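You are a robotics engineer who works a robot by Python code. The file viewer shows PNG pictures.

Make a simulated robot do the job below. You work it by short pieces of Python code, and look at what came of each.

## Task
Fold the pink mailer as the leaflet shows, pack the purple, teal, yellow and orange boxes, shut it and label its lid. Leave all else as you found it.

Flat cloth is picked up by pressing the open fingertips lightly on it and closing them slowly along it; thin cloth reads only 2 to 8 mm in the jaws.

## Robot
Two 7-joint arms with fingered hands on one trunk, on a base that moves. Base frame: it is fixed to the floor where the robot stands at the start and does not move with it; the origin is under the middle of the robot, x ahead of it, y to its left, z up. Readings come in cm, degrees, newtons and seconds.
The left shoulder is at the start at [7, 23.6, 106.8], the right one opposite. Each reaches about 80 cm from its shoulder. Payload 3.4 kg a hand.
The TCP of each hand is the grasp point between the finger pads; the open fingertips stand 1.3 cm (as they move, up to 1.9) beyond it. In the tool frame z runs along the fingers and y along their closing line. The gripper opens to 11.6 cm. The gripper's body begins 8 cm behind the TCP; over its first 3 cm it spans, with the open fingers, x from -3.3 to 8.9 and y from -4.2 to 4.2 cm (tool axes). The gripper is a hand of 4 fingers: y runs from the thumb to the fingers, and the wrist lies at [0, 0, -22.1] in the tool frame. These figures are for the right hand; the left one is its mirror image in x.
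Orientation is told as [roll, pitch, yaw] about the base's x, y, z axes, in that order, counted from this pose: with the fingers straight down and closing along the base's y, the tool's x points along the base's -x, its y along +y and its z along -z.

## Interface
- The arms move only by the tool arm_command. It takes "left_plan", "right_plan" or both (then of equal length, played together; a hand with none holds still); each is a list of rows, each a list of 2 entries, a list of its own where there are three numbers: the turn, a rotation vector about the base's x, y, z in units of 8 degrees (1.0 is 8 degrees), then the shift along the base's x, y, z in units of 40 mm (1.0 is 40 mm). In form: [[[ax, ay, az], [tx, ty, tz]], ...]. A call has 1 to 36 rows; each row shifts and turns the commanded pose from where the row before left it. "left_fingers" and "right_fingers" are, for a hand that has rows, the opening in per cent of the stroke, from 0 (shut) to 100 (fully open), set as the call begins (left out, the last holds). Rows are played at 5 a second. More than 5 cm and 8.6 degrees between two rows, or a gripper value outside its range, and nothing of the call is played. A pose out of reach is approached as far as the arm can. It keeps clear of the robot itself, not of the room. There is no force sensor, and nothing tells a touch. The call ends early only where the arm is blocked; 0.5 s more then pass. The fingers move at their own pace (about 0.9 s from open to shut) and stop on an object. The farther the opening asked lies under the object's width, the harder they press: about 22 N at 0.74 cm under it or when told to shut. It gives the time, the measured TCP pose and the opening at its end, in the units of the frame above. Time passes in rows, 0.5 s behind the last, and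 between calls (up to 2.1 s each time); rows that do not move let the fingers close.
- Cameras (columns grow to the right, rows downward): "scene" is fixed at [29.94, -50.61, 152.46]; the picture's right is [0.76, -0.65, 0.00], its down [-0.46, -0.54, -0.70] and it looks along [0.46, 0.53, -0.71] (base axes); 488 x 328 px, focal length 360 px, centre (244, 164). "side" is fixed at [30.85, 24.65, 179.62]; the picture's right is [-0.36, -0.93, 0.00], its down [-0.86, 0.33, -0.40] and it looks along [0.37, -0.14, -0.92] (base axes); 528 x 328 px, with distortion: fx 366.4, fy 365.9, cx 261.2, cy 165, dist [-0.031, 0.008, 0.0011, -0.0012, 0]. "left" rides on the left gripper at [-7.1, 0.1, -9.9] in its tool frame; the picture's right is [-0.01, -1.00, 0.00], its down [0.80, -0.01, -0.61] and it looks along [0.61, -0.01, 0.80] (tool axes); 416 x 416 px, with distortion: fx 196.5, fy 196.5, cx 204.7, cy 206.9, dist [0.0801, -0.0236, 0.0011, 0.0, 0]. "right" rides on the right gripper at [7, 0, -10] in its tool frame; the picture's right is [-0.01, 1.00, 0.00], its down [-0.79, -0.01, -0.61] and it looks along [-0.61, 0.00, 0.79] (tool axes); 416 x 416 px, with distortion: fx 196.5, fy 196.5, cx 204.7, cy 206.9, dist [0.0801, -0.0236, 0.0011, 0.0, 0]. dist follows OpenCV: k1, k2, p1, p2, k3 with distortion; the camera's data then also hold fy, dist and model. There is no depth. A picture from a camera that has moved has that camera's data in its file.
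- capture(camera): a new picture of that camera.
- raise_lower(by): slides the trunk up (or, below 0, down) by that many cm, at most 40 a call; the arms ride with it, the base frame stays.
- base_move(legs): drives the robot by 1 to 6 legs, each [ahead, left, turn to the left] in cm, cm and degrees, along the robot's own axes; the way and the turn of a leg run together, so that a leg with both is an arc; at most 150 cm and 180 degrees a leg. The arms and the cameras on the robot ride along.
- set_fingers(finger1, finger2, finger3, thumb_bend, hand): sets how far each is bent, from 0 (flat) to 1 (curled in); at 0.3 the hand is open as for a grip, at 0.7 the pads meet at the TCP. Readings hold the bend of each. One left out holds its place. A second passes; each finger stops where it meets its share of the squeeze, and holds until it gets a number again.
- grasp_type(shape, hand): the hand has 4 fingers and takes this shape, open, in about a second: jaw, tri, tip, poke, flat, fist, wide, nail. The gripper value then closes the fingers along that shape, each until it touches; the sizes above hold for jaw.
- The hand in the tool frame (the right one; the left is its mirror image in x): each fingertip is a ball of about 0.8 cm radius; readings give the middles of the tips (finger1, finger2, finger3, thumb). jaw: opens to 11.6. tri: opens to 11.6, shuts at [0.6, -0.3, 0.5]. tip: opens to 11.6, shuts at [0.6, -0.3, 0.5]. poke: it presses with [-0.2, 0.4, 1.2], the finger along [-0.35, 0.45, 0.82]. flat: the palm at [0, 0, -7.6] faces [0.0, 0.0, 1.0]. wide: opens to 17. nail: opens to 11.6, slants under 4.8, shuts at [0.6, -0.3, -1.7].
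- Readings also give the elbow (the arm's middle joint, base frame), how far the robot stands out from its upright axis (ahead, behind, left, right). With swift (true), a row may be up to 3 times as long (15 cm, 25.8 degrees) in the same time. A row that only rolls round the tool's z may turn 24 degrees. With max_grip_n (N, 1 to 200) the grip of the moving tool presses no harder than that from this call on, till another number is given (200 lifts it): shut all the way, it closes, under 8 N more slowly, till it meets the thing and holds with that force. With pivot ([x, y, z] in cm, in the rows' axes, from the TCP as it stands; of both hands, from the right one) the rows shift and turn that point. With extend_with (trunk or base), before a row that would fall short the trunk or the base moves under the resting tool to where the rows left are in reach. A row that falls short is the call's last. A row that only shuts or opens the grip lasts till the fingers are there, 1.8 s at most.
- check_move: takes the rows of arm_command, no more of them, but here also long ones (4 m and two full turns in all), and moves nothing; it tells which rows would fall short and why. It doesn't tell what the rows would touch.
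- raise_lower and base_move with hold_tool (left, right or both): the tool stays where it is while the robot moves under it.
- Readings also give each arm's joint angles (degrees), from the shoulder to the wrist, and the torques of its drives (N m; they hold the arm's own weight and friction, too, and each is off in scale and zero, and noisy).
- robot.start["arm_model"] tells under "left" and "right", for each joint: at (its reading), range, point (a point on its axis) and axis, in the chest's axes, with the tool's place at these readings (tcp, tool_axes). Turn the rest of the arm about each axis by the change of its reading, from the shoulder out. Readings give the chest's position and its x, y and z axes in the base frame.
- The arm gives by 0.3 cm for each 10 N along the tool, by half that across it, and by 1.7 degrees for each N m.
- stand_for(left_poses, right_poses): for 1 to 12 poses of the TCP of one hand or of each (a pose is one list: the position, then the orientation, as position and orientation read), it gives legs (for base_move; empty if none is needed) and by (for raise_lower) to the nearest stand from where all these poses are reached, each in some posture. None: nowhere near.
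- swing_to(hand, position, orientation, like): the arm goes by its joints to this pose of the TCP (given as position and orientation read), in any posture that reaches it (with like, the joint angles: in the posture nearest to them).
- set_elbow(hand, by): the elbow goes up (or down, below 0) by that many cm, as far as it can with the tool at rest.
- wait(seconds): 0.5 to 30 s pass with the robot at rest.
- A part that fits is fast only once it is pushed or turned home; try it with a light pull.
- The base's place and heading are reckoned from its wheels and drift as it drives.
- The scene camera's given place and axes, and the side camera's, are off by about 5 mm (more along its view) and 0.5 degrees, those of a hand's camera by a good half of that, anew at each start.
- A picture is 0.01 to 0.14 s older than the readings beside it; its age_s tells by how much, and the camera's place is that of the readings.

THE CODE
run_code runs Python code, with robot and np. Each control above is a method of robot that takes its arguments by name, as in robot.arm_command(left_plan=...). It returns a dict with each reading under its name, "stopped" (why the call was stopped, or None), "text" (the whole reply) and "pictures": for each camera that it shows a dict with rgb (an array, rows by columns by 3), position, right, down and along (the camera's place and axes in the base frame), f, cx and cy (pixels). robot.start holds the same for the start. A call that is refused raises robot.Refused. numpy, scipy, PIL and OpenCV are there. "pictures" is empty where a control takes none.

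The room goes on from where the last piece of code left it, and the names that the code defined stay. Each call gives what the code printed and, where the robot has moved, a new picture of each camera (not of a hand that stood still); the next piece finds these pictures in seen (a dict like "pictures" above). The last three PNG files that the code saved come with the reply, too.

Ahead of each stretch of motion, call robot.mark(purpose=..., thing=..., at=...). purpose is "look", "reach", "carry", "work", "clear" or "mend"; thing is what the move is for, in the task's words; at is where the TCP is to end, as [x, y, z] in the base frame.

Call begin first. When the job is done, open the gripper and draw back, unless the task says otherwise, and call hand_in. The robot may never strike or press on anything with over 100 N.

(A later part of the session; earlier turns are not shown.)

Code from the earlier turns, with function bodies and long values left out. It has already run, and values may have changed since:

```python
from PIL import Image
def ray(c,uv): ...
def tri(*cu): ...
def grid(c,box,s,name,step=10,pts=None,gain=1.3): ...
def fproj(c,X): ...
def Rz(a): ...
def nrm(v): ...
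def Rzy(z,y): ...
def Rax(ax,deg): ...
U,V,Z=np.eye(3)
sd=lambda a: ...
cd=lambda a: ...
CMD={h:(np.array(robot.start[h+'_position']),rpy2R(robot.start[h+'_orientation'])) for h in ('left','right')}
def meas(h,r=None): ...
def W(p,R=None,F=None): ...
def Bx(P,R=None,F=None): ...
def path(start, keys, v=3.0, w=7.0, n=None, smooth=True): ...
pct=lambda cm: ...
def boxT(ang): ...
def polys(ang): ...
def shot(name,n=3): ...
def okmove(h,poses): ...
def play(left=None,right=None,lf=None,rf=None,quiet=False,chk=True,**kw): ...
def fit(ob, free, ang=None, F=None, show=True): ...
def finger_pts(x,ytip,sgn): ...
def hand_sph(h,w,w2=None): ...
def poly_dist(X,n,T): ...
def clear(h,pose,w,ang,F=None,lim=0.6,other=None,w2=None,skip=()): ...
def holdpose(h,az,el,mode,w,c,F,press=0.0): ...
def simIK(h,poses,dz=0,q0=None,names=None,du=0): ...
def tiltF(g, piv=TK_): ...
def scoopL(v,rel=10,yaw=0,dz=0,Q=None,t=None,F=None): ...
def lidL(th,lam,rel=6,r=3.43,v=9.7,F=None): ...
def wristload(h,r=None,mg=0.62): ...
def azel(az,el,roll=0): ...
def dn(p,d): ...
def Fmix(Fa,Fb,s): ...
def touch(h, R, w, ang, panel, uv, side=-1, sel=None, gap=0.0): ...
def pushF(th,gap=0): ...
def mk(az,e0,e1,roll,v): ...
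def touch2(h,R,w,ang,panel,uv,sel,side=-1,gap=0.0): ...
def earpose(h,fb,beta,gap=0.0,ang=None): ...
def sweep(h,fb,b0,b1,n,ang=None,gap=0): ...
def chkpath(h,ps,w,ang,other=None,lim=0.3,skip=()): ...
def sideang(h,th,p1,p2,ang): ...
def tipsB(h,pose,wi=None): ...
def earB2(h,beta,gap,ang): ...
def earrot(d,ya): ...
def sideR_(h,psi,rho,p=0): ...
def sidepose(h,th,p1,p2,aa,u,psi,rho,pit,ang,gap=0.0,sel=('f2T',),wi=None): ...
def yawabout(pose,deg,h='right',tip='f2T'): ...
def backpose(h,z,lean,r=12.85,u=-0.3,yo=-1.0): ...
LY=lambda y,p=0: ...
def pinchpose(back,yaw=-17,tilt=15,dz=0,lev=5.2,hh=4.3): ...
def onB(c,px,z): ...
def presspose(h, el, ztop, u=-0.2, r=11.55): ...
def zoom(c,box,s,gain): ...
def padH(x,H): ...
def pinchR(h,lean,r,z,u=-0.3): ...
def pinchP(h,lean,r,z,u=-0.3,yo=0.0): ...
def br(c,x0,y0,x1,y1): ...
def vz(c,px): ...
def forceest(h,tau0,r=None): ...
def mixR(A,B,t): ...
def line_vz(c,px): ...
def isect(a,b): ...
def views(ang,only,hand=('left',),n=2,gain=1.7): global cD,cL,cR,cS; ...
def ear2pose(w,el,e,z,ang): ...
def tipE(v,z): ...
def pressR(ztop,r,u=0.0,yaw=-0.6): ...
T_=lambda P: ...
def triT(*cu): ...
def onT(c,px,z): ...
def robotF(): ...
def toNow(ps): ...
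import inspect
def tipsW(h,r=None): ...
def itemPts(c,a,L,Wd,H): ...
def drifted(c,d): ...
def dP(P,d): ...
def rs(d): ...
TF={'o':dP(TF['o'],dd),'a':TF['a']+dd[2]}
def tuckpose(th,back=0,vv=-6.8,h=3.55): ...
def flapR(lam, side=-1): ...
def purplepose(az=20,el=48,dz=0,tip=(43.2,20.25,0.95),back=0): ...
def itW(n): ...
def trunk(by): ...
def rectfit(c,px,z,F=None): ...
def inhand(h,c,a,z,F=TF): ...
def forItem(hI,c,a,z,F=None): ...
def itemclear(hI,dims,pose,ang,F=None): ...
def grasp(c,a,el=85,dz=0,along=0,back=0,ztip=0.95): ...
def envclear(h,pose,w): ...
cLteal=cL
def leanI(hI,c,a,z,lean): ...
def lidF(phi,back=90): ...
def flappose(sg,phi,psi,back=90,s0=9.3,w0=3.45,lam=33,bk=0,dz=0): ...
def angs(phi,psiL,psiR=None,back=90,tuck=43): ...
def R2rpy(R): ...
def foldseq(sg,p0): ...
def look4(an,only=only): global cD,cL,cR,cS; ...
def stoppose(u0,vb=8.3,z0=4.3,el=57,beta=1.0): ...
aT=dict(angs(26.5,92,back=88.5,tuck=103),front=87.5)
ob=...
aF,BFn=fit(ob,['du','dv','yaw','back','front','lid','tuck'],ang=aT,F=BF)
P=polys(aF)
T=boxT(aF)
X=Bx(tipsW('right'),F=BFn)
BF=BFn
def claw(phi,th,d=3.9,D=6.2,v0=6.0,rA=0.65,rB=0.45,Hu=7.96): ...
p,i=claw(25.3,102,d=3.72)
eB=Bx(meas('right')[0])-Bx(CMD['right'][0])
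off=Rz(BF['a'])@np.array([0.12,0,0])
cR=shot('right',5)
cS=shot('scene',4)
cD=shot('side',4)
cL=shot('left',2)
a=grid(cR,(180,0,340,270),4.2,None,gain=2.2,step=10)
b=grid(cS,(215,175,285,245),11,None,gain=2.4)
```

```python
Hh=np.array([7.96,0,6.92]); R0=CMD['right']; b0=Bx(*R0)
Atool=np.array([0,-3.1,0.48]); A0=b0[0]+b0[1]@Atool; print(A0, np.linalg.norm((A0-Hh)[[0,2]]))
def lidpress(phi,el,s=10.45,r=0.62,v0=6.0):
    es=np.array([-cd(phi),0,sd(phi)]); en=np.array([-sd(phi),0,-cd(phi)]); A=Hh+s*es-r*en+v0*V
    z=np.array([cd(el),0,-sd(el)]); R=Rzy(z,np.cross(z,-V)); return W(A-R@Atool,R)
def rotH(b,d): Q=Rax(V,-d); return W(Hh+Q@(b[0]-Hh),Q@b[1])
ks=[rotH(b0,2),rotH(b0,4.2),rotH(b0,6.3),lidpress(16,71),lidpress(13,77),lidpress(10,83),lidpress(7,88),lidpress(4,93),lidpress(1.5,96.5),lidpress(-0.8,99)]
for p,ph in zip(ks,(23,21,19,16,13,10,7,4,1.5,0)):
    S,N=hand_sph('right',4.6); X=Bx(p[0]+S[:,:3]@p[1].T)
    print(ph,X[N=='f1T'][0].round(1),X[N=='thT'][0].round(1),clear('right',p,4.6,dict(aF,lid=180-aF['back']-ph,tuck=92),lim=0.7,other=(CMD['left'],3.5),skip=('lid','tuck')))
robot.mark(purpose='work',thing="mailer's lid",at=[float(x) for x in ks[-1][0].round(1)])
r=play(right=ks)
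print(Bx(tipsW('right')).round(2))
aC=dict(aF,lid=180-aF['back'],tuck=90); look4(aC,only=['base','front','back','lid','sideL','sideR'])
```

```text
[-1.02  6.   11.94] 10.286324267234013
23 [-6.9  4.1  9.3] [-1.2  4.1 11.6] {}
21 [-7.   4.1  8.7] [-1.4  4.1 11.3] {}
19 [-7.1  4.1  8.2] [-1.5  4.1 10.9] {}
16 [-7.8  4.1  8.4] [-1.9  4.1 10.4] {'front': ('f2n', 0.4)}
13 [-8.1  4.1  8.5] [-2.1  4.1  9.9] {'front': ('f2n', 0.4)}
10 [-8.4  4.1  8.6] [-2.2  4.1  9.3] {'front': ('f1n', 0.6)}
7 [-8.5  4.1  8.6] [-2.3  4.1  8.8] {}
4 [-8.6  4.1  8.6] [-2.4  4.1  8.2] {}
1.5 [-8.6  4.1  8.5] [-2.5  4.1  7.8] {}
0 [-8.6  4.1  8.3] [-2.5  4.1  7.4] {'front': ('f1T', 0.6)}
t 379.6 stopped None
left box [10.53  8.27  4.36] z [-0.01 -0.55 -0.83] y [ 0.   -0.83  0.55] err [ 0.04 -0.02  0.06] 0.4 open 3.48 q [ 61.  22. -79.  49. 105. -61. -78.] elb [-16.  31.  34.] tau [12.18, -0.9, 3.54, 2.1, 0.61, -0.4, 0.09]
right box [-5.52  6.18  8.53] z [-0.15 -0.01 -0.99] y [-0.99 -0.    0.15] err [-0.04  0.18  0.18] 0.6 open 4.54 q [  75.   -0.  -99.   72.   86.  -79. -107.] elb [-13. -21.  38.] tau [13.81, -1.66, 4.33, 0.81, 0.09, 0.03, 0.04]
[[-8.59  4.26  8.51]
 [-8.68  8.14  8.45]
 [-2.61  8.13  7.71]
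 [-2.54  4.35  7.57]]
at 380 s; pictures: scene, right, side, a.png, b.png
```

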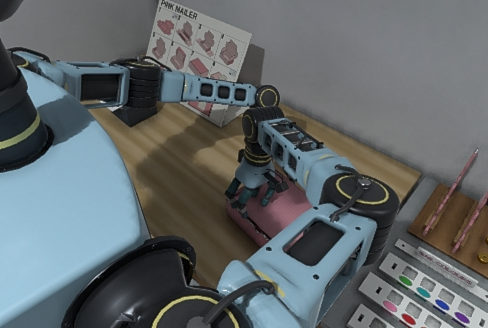

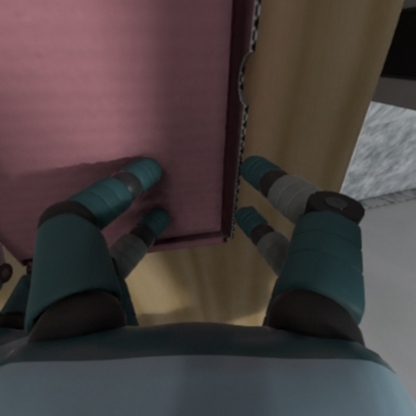

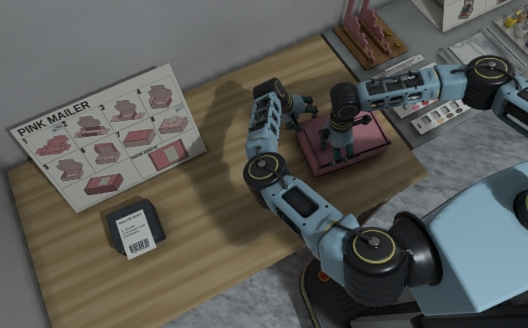

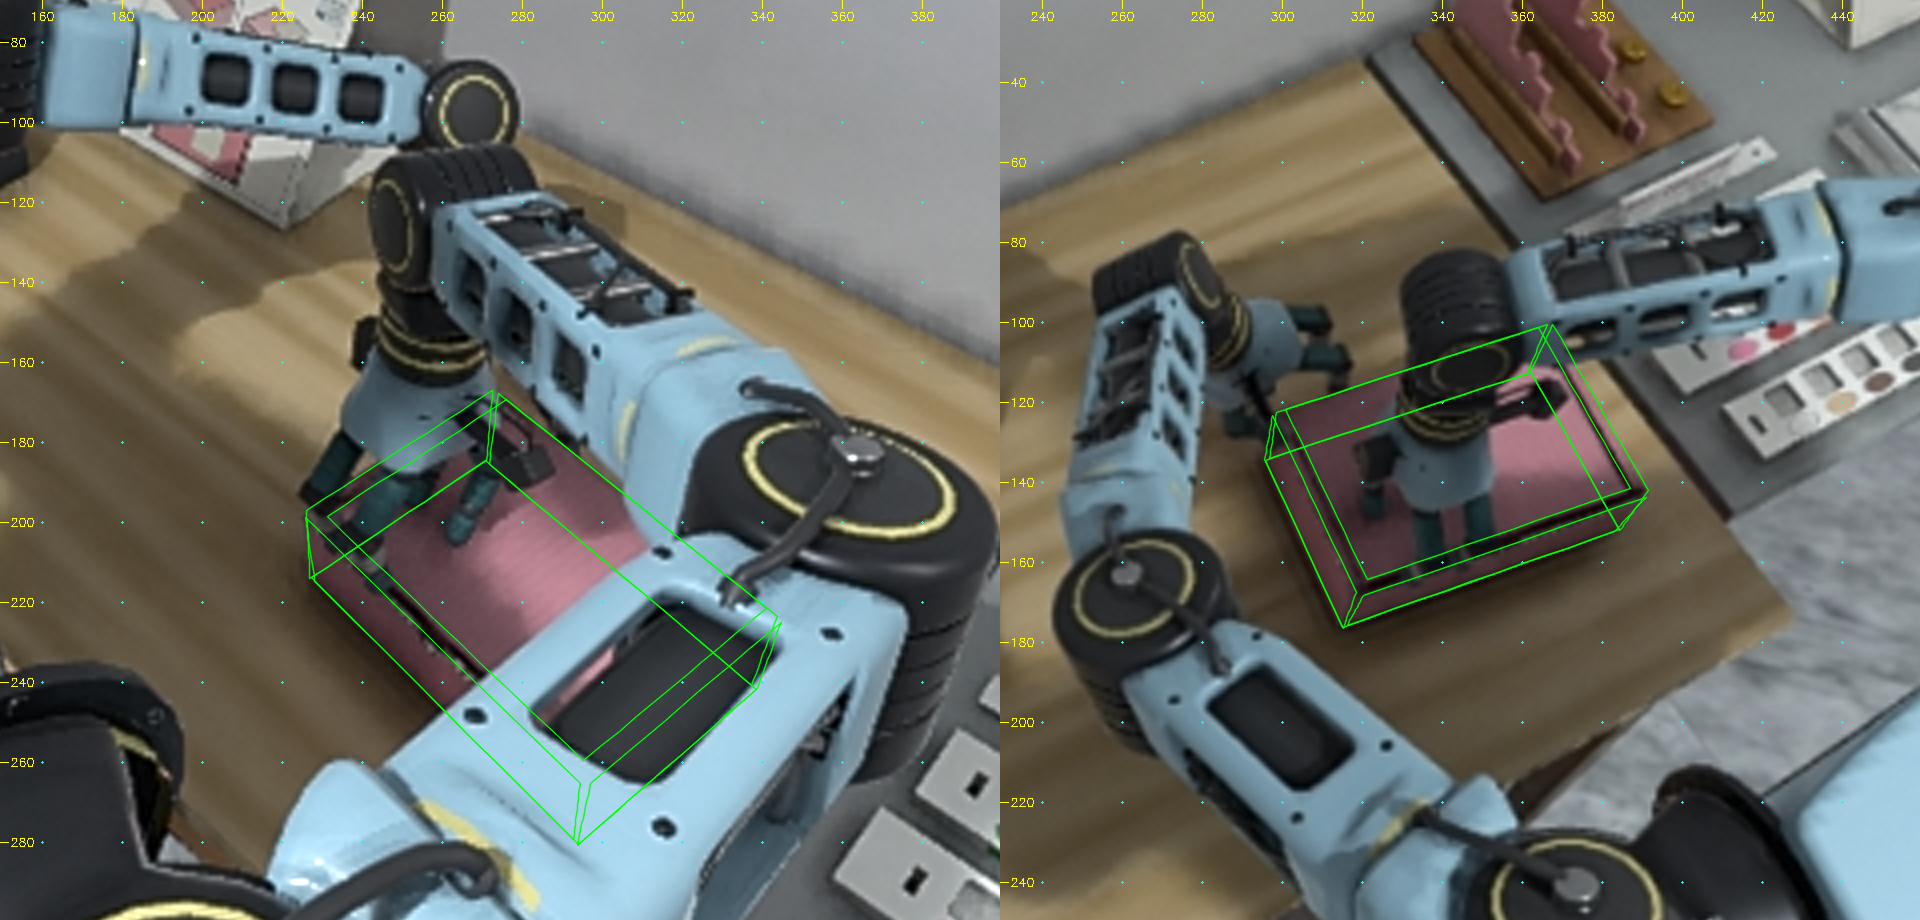

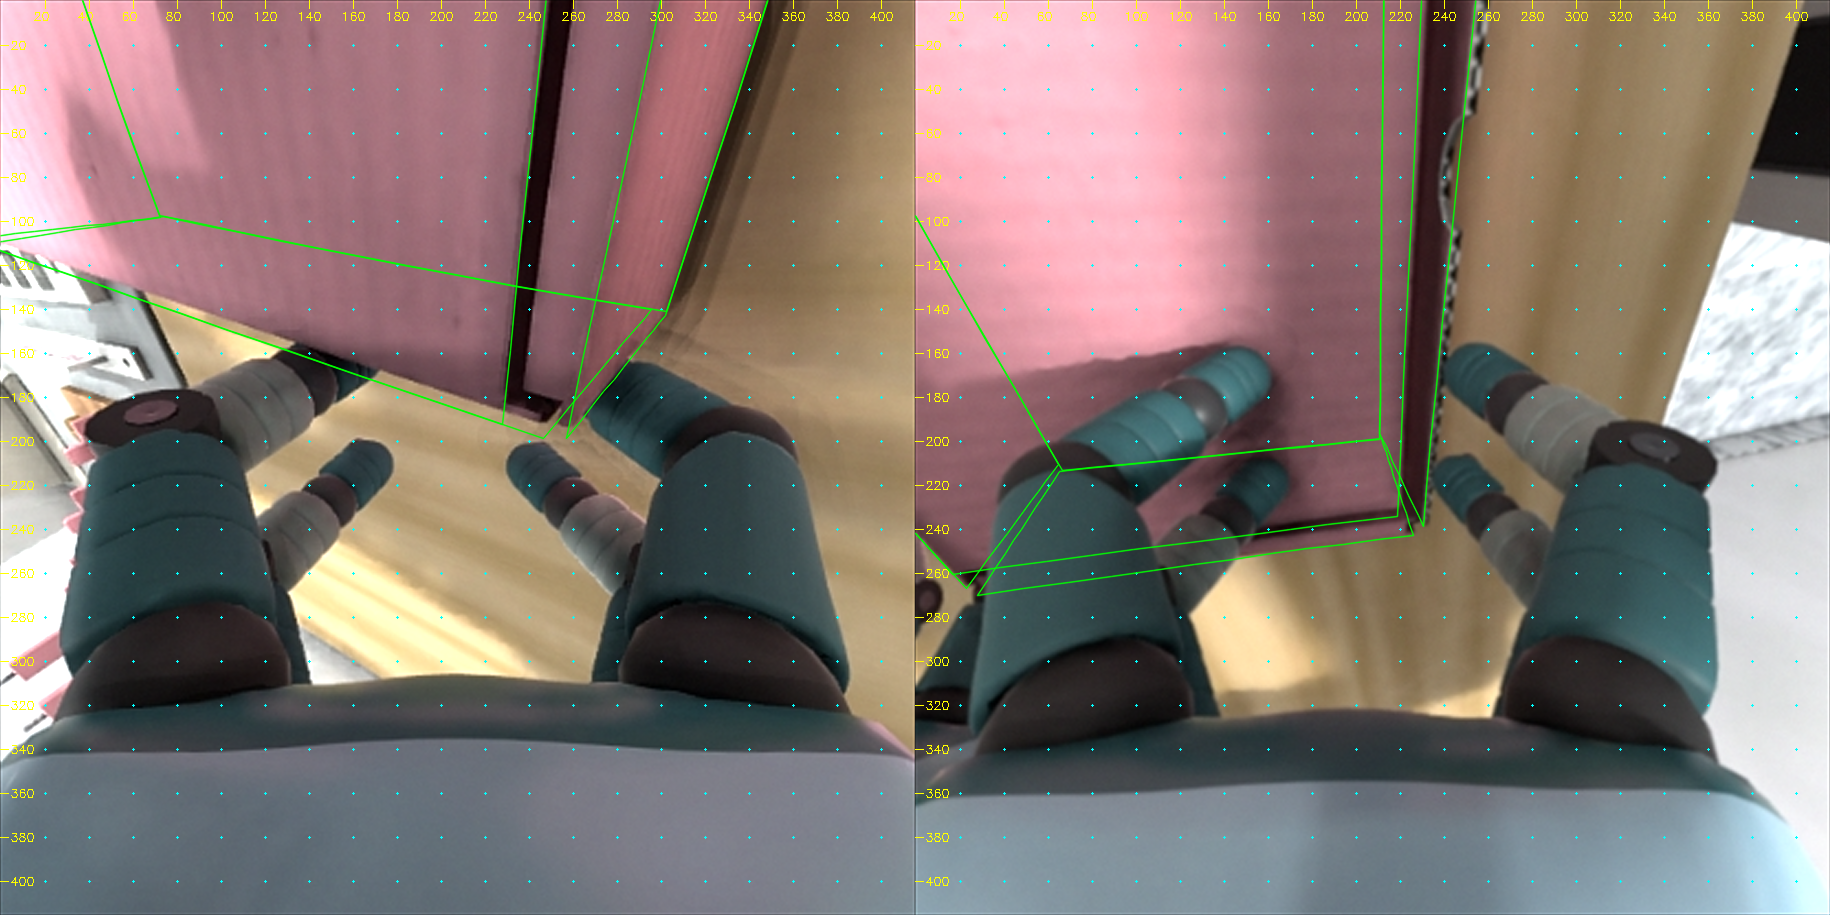

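```python
R0=CMD['right']
r=play(right=path(R0,[(R0[0]-0.5*Z,R0[1])],n=2))
print(Bx(tipsW('right')).round(2))
cS=shot('scene',5); cD=shot('side',5); cL=shot('left',2); cR=shot('right',2)
a=grid(cS,(90,72,170,135),11,None,gain=1.2); b=grid(cD,(95,190,175,268),11,None,gain=1.2); Image.fromarray(np.hstack([padH(a,b.shape[0]),b])).save('a.png')
a=grid(cL,(150,0,400,220),3.5,None,gain=1.8,step=20); b=grid(cR,(60,60,310,280),3.5,None,gain=1.8,step=20); Image.fromarray(np.hstack([a,b])).save('b.png')
```

```text
t 380.7 stopped None
left box [10.49  8.27  4.39] z [-0.01 -0.55 -0.83] y [ 0.   -0.83  0.55] err [-0.   -0.02  0.09] 0.4 open 3.42 q [ 61.  22. -79.  48. 105. -61. -78.] elb [-16.  31.  33.] tau [12.03, -1.05, 2.89, 2.79, 0.61, -0.68, 0.09]
right box [-5.41  6.27  8.62] z [-0.13 -0.   -0.99] y [-0.99  0.    0.13] err [0.07 0.27 0.77] 1.3 open 4.46 q [  75.   -0.  -99.   72.   86.  -79. -106.] elb [-13. -22.  38.] tau [6.87, 0.57, -0.56, 0.23, 0.05, 0.14, 0.01]
[[-8.48  4.35  8.55]
 [-8.57  8.23  8.51]
 [-2.6   8.19  7.85]
 [-2.5   4.5   7.83]]
at 381 s; pictures: scene, side, a.png, b.png
```

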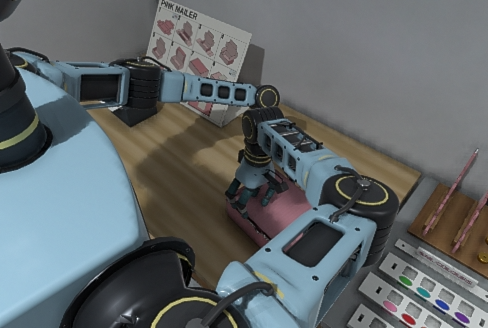

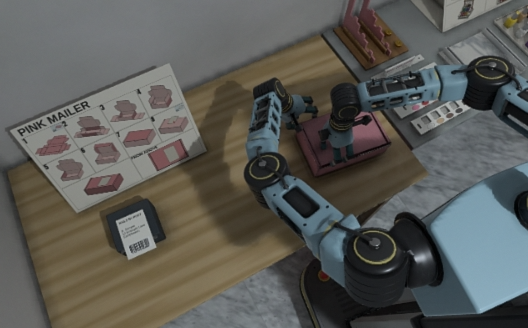

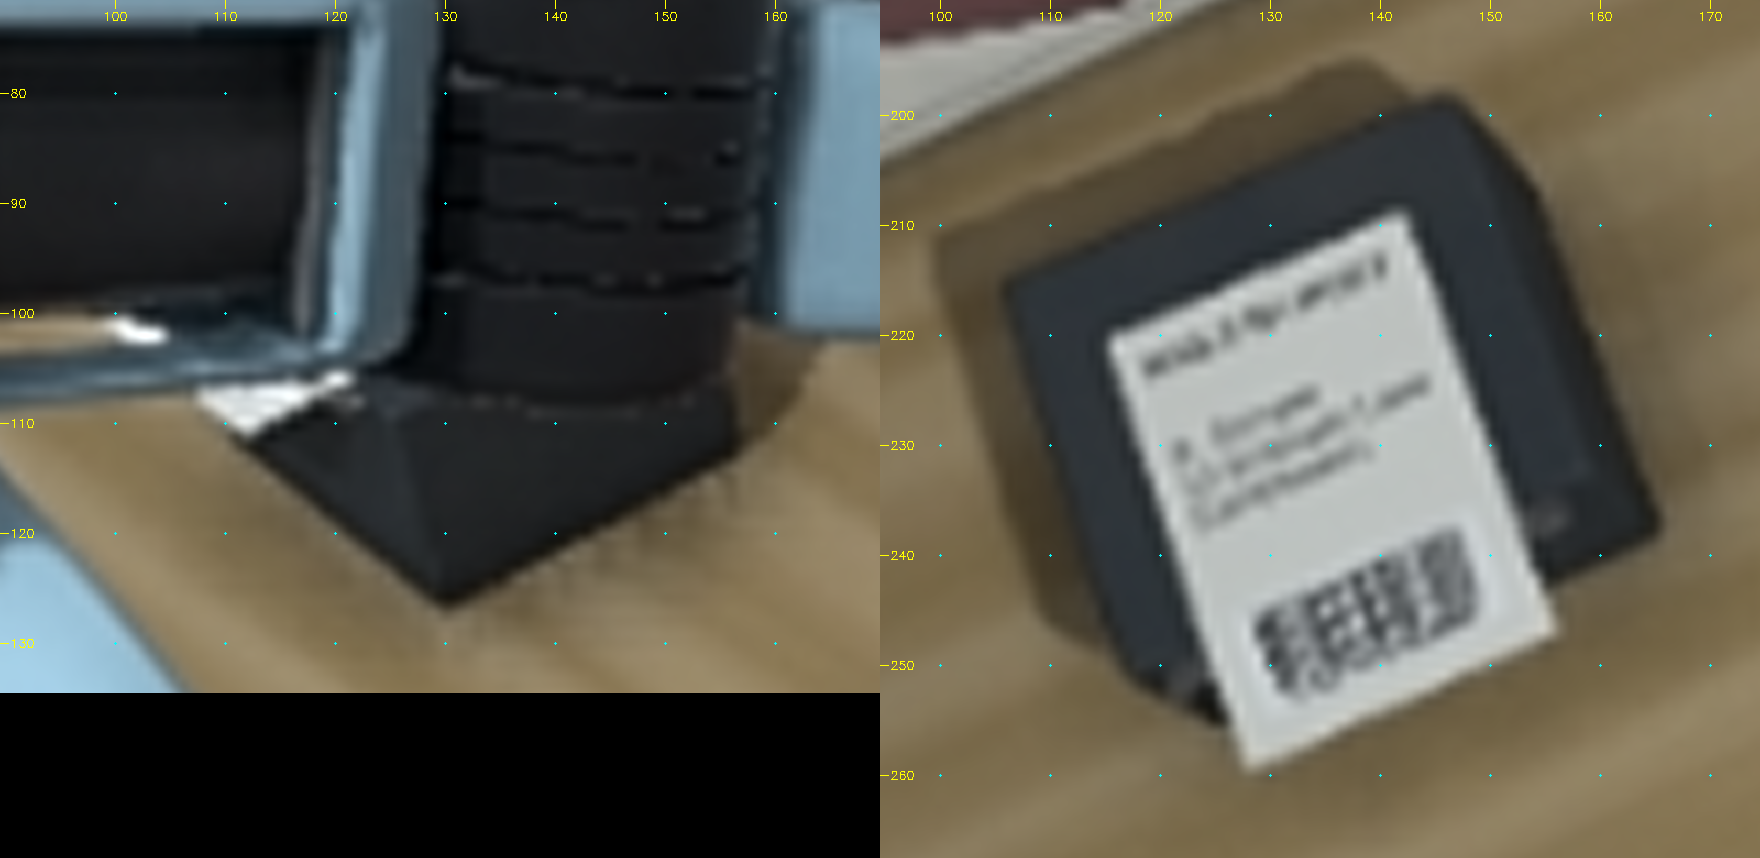

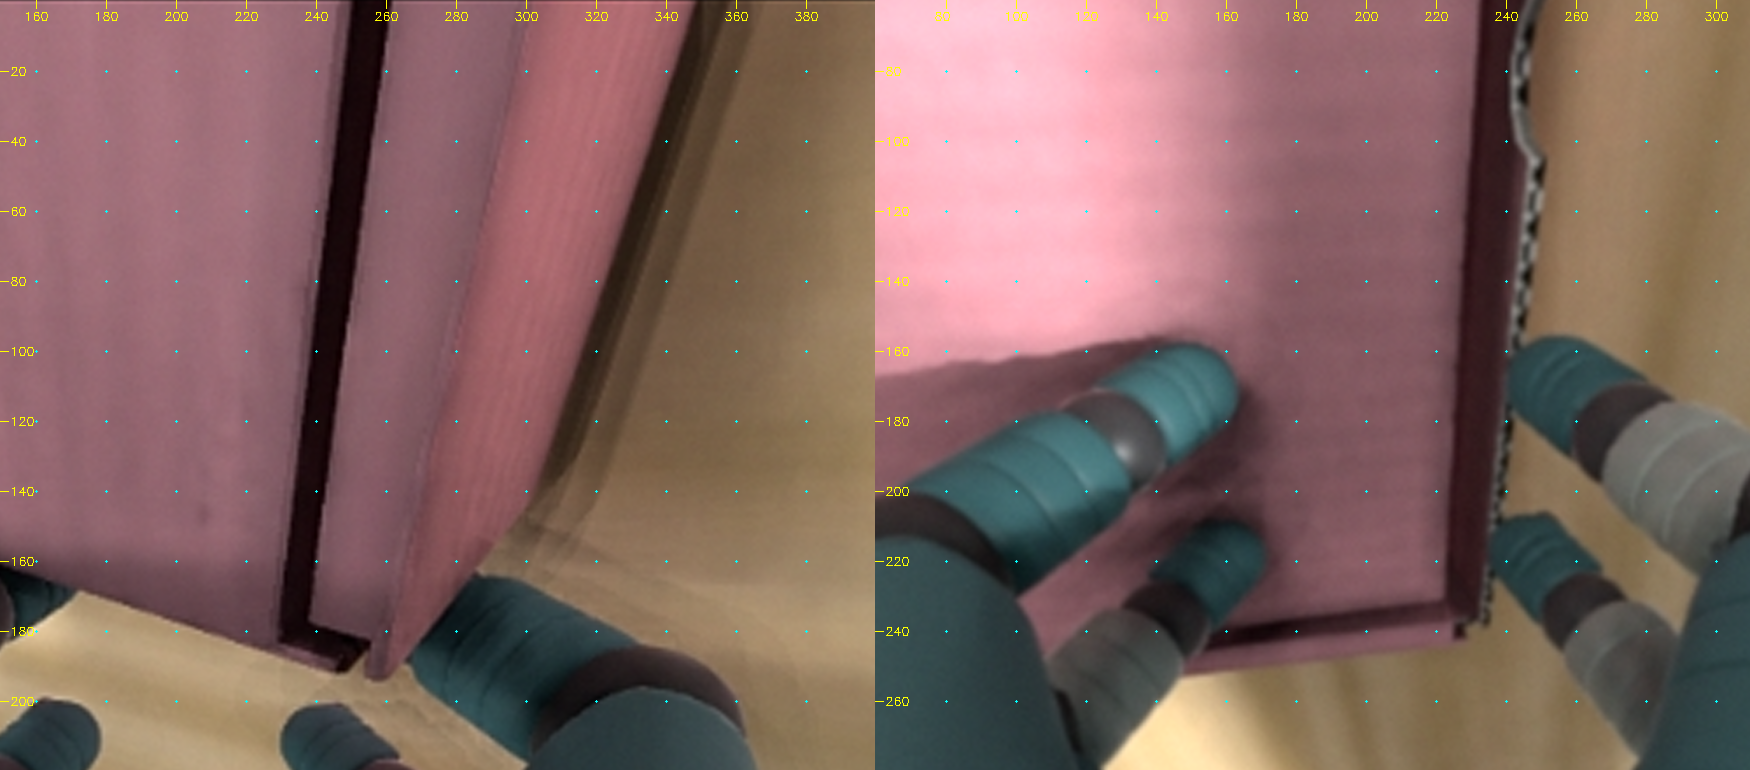

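```python
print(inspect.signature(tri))
def tri2(obs):
    A=np.zeros((3,3)); b=np.zeros(3)
    for c,px in obs:
        d=nrm(ray(c,np.array(px,float).reshape(-1,2))[0]); M=np.eye(3)-np.outer(d,d); w=1/np.linalg.norm(c['position']-W([8,60,7],F=TF))**2; A+=w*M; b+=w*M@c['position']
    P=np.linalg.solve(A,b); return Bx(P,F=TF).round(2),[(fproj(c,P)[0]-px).round(1).tolist() for c,px in obs]
print(tri2([(cLteal,(148.3,68)),(cD,(156.2,247)),(cS,(112,111.3))]))
print(tri2([(cLteal,(3,103.5)),(cD,(128,259.7))]))
print(tri2([(cLteal,(148.3,68)),(cS,(112,111.3))]))
for z in(7.0,7.3): print(rectfit(cD,[(142.3,208.6),(156.2,247),(128,259.7),(115.2,220.2)],z))
LAB=dict(c=np.array([11.75,60.05]),a=-3.8,L=11.45,W=7.72,z=7.2)
def labpose(inset=1.25,back=0,dz=0,el=0):
    d=np.array([cd(LAB['a']),sd(LAB['a']),0]); R=azel(LAB['a'],el,0); p=np.r_[LAB['c'],LAB['z']+dz]+d*(-LAB['L']/2+inset-back)-0.47*R[:,2]
    return W(p,R,F=TF)
L0=CMD['left']; bL=Bx(*L0)
preB=labpose(back=5.0)
k1=W(bL[0]+[1.0,3.0,3.0],bL[1]); k2=W([11,20,13],mixR(bL[1],Bx(*preB)[1],0.12)); k3=(W([8,42,14],F=TF),mixR(L0[1],preB[1],0.6)); k4=(labpose(back=7.0,dz=2.5)[0]+W([0,-3,0],F=dict(o=np.zeros(3),a=TF['a'])),mixR(L0[1],preB[1],0.97))
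pL=path(L0,[(*k1,2.0),k2,k3,k4,(*preB,2.2)],v=4.2,w=8); print(len(pL),okmove('left',pL+[labpose()]))
chkpath('left',pL,3.5,aC,lim=0.8,other=(CMD['right'],4.6)); print([min(v[1] for v in envclear('left',p,3.5).values()) for p in pL])
simIK('left',[k1,k2,k3,k4,preB,labpose()]);
```

```text
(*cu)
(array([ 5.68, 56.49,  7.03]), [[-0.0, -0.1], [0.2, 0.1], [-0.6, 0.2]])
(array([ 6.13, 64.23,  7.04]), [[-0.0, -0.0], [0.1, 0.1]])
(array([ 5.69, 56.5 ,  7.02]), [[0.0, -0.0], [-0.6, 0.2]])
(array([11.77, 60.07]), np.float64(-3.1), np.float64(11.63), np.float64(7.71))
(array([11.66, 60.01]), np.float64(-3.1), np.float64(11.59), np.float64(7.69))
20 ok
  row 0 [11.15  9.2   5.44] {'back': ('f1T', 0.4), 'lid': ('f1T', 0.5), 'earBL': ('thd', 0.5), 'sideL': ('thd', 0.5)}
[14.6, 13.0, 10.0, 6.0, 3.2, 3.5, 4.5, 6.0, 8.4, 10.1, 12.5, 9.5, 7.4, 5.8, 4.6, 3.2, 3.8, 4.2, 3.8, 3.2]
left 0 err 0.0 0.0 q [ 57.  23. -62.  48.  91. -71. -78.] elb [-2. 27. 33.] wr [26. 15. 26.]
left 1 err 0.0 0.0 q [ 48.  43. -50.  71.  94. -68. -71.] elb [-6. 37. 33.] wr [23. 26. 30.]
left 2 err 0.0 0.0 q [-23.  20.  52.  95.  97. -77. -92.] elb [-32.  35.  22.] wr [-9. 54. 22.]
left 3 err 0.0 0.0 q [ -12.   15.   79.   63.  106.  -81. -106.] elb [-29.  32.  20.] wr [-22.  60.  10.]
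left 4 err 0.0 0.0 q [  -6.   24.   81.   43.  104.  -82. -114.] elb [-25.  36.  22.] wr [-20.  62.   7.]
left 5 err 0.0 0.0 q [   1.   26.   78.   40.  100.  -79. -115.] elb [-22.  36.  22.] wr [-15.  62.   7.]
at 381 s; pictures: scene, side
```

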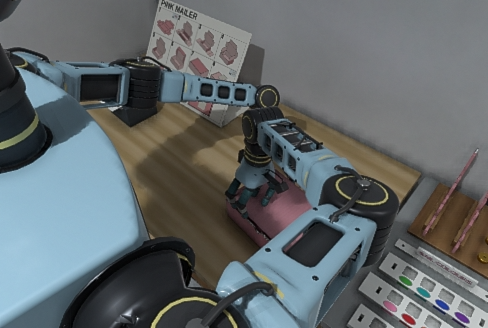

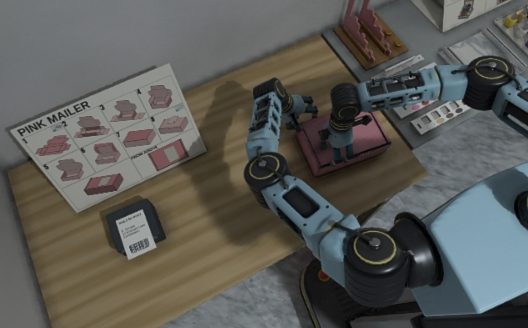

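```python
LAB=dict(c=np.array([11.72,60.05]),a=-3.2,L=11.6,W=7.7,z=7.03)
preB=labpose(back=4.0)
k1=W(bL[0]+[1.3,3.0,3.2],bL[1]); k2=W([8,19,14],mixR(bL[1],Bx(*preB)[1],0.12)); k3=(W([7,41,14],F=TF),mixR(L0[1],preB[1],0.6)); k4=(labpose(back=6.0,dz=2.5)[0]+W([0,-3,0],F=dict(o=np.zeros(3),a=TF['a'])),mixR(L0[1],preB[1],0.97))
pL=path(L0,[(L0[0]+W([0.5,0.1,0.1],F=dict(o=np.zeros(3),a=BF['a'])),L0[1],0.6),(*k1,2.2),k2,k3,k4,(*preB,2.2)],v=4.2,w=8); ok=okmove('left',pL+[labpose()]); print(len(pL),ok)
R0=CMD['right']; b0=Bx(*R0)
def vertR(u,v,z,el=90):
    zz=np.array([cd(el),0,-sd(el)]); return W([u,v,z],Rzy(zz,np.cross(zz,-V)))
hov=vertR(3.0,-5.0,17.0,94)
pR=path(R0,[(R0[0]+2.5*Z,R0[1],1.3),(*hov,2.2)]); print(len(pR),okmove('right',pR))
for i,p in enumerate(pL):
    c=clear('left',p,3.5,aC,lim=0.8,other=(pR[min(i,len(pR)-1)],4.6))
    if c: print(i,c)
print([min(v[1] for v in envclear('left',p,3.5).values()) for p in pL])
if ok=='ok':
    robot.mark(purpose='reach',thing='label',at=[float(x) for x in labpose()[0].round(1)])
    r=play(left=pL,right=pR,lf=pct(3.0))
    look4(aC,only=['front','back','lid','sideL','sideR'])
    cor=np.array([W(p,F=TF) for p in itemPts(LAB['c'],LAB['a'],LAB['L'],LAB['W'],LAB['z'])])
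    grid(cL,(0,0,416,416),2.4,'c.png',pts=fproj(cL,cor),gain=1.6,step=20)
```

```text
21 ok
9 ok
0 {'back': ('f1d', 0.3), 'lid': ('f1d', 0.3), 'earBL': ('thd', 0.4), 'sideL': ('thd', 0.4)}
[15.4, 14.3, 12.4, 9.5, 7.0, 6.3, 8.2, 9.1, 10.8, 12.4, 13.5, 12.8, 10.1, 8.4, 6.4, 4.8, 3.0, 3.1, 3.3, 3.0, 2.4]
t 387.0 stopped None
left box [-17.52  64.9    7.13] z [ 1.    0.09 -0.  ] y [ 0. -0.  1.] err [-0.12  0.18  0.1 ] 0.1 open 2.98 q [ -14.   27.   64.   43.  125.  -75. -118.] elb [-44.  37.  23.] tau [0.05, 12.87, 1.26, 4.51, 0.93, -0.61, 0.17]
right box [ 2.92 -5.07 17.21] z [-0.07  0.   -1.  ] y [-1.    0.    0.07] err [-0.08 -0.07  0.21] 0.1 open 4.65 q [  84.   19.  -93.   80.   89.  -86. -118.] elb [-12. -31.  43.] tau [19.91, 0.37, 8.75, 0.4, 0.09, -0.02, -0.02]
at 387 s; pictures: scene, right, left, side, a.png, b.png, c.png
```

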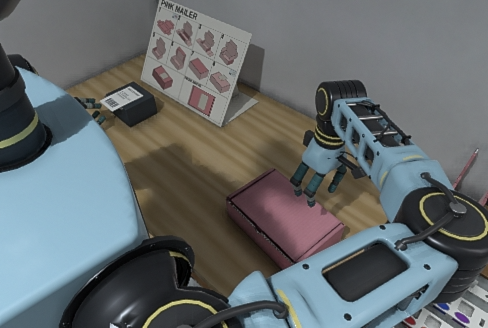

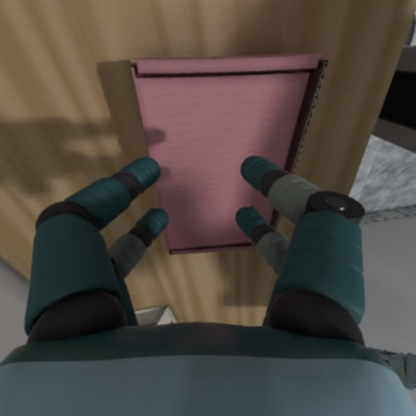

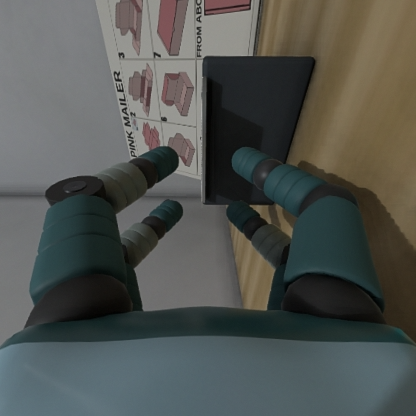

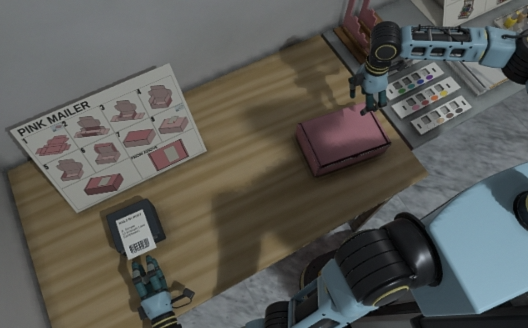

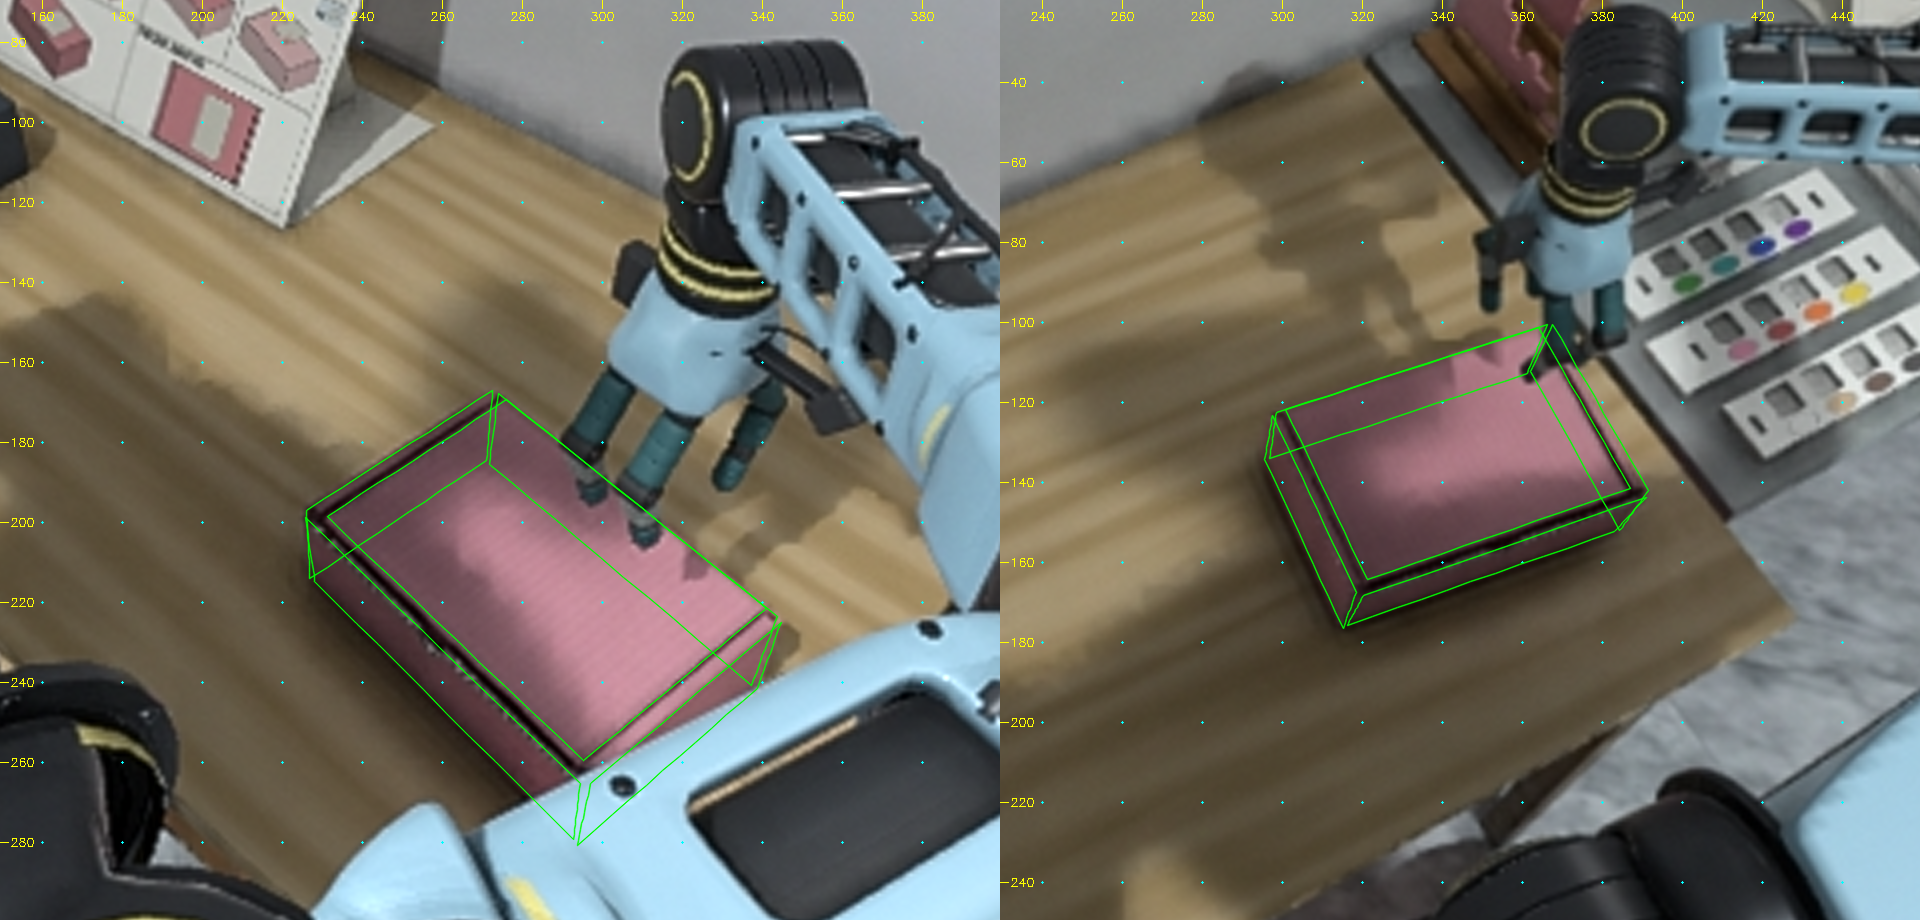

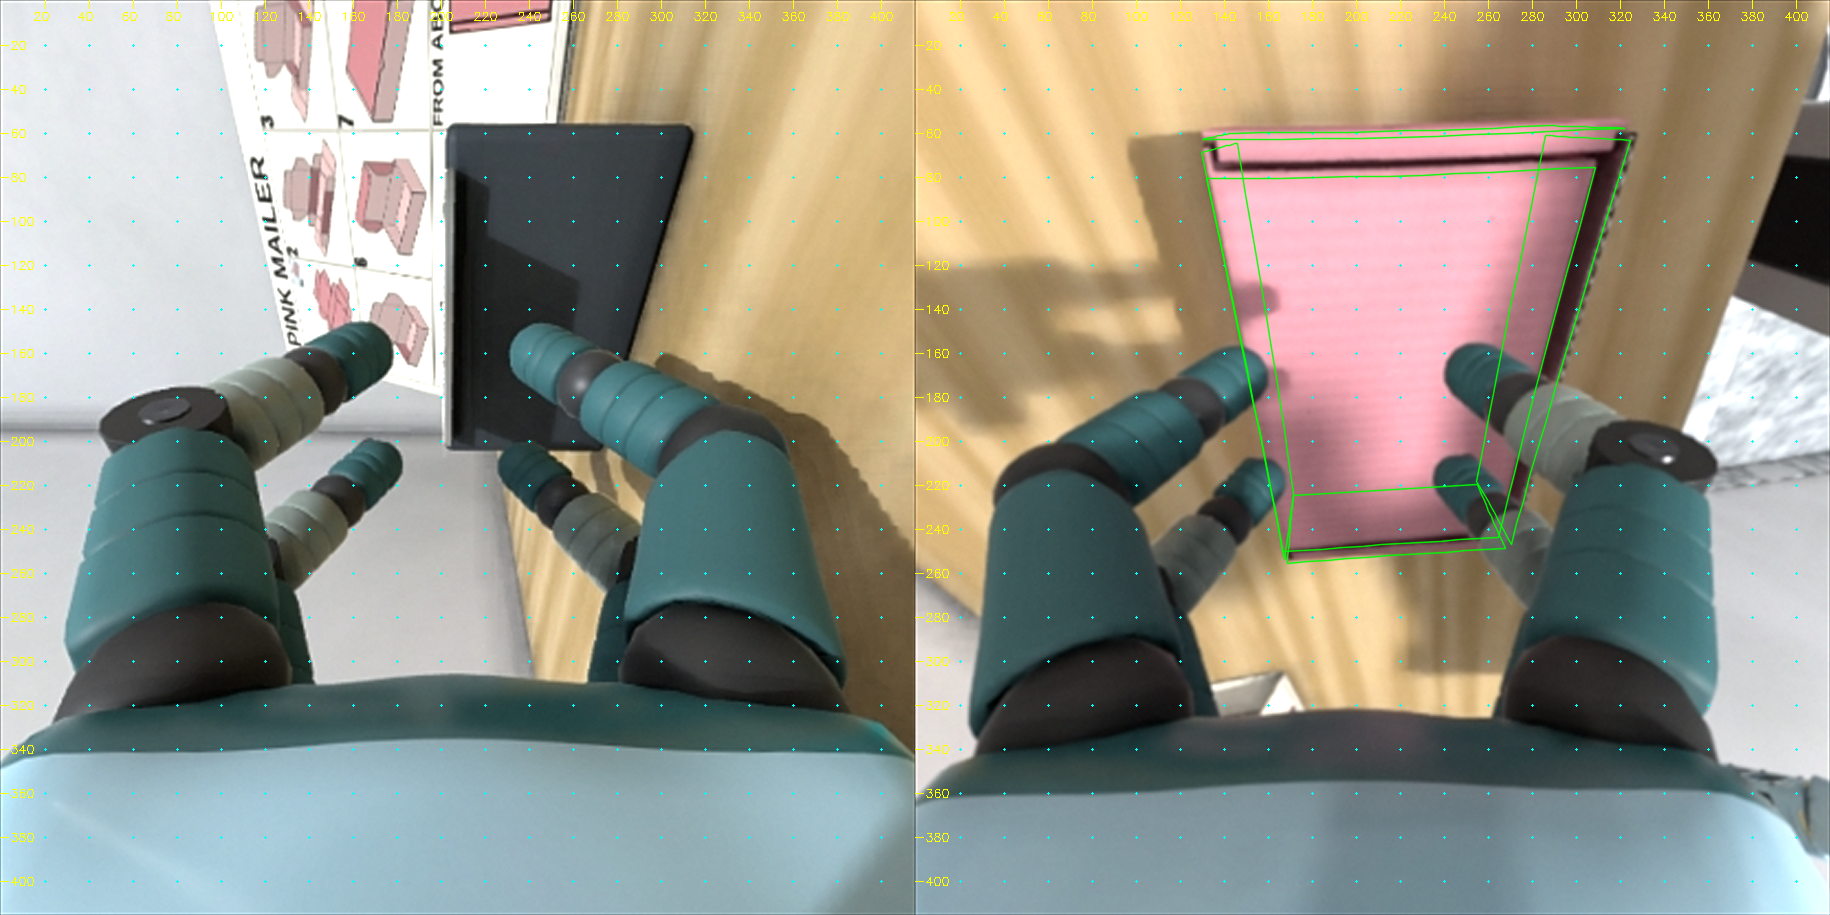

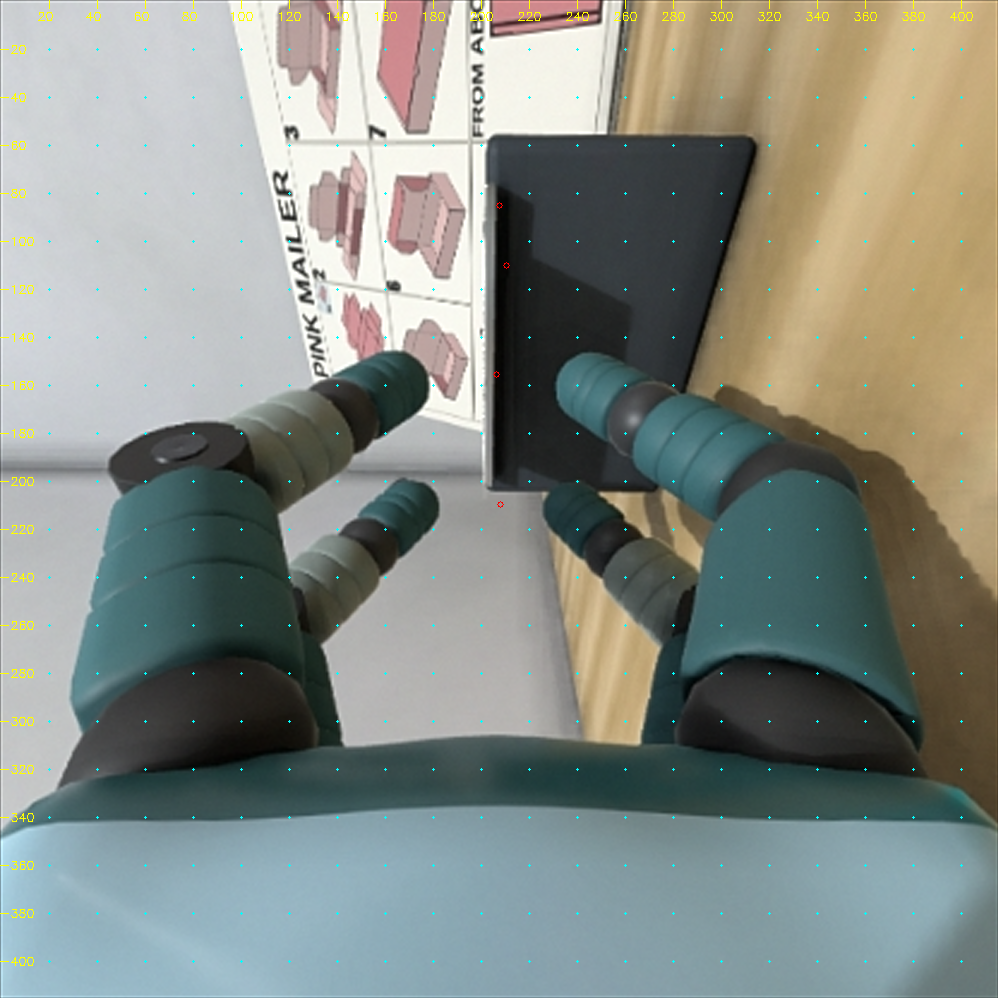

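```python
cL=shot('left',6); cD=shot('side',5); cS=shot('scene',5)
grid(cL,(165,45,255,230),6,'a.png',gain=1.7,step=10)
a=grid(cS,(70,75,150,135),11,None,gain=1.2,pts=fproj(cS,tipsW('left'))); b=grid(cD,(100,200,180,290),10,None,gain=1.2,pts=fproj(cD,tipsW('left'))); Image.fromarray(np.hstack([padH(a,b.shape[0]),b])).save('b.png')
print(Bx(cL['position'],F=TF),Bx(tipsW('left'),F=TF).round(2))
d=ray(cL,np.array([(202.5,57),(314,57),(203,203.5),(272,203.5),(202,77),(202,200)],float)); o=Bx(cL['position'],F=TF); dT=d@Rz(TF['a'])
print((o+dT*((-0.1-o[2])/dT[:,2])[:,None])[[1,3]].round(2)); print((o+dT*((9.2-o[0])/dT[:,0])[:,None]).round(2))
```

```text
[-7.6  54.6   7.47] [[ 3.03 58.78  9.49]
 [ 3.22 62.58  9.4 ]
 [ 3.3  62.61  4.86]
 [ 3.06 58.8   4.87]]
[[ 9.85 53.93 -0.1 ]
 [10.57 66.41 -0.1 ]]
[[ 9.2  53.93  7.55]
 [ 9.2  53.95  0.18]
 [ 9.2  65.57  7.47]
 [ 9.2  65.52  0.47]
 [ 9.2  55.    7.59]
 [ 9.2  65.15  7.57]]
at 387 s; pictures: a.png, b.png
```

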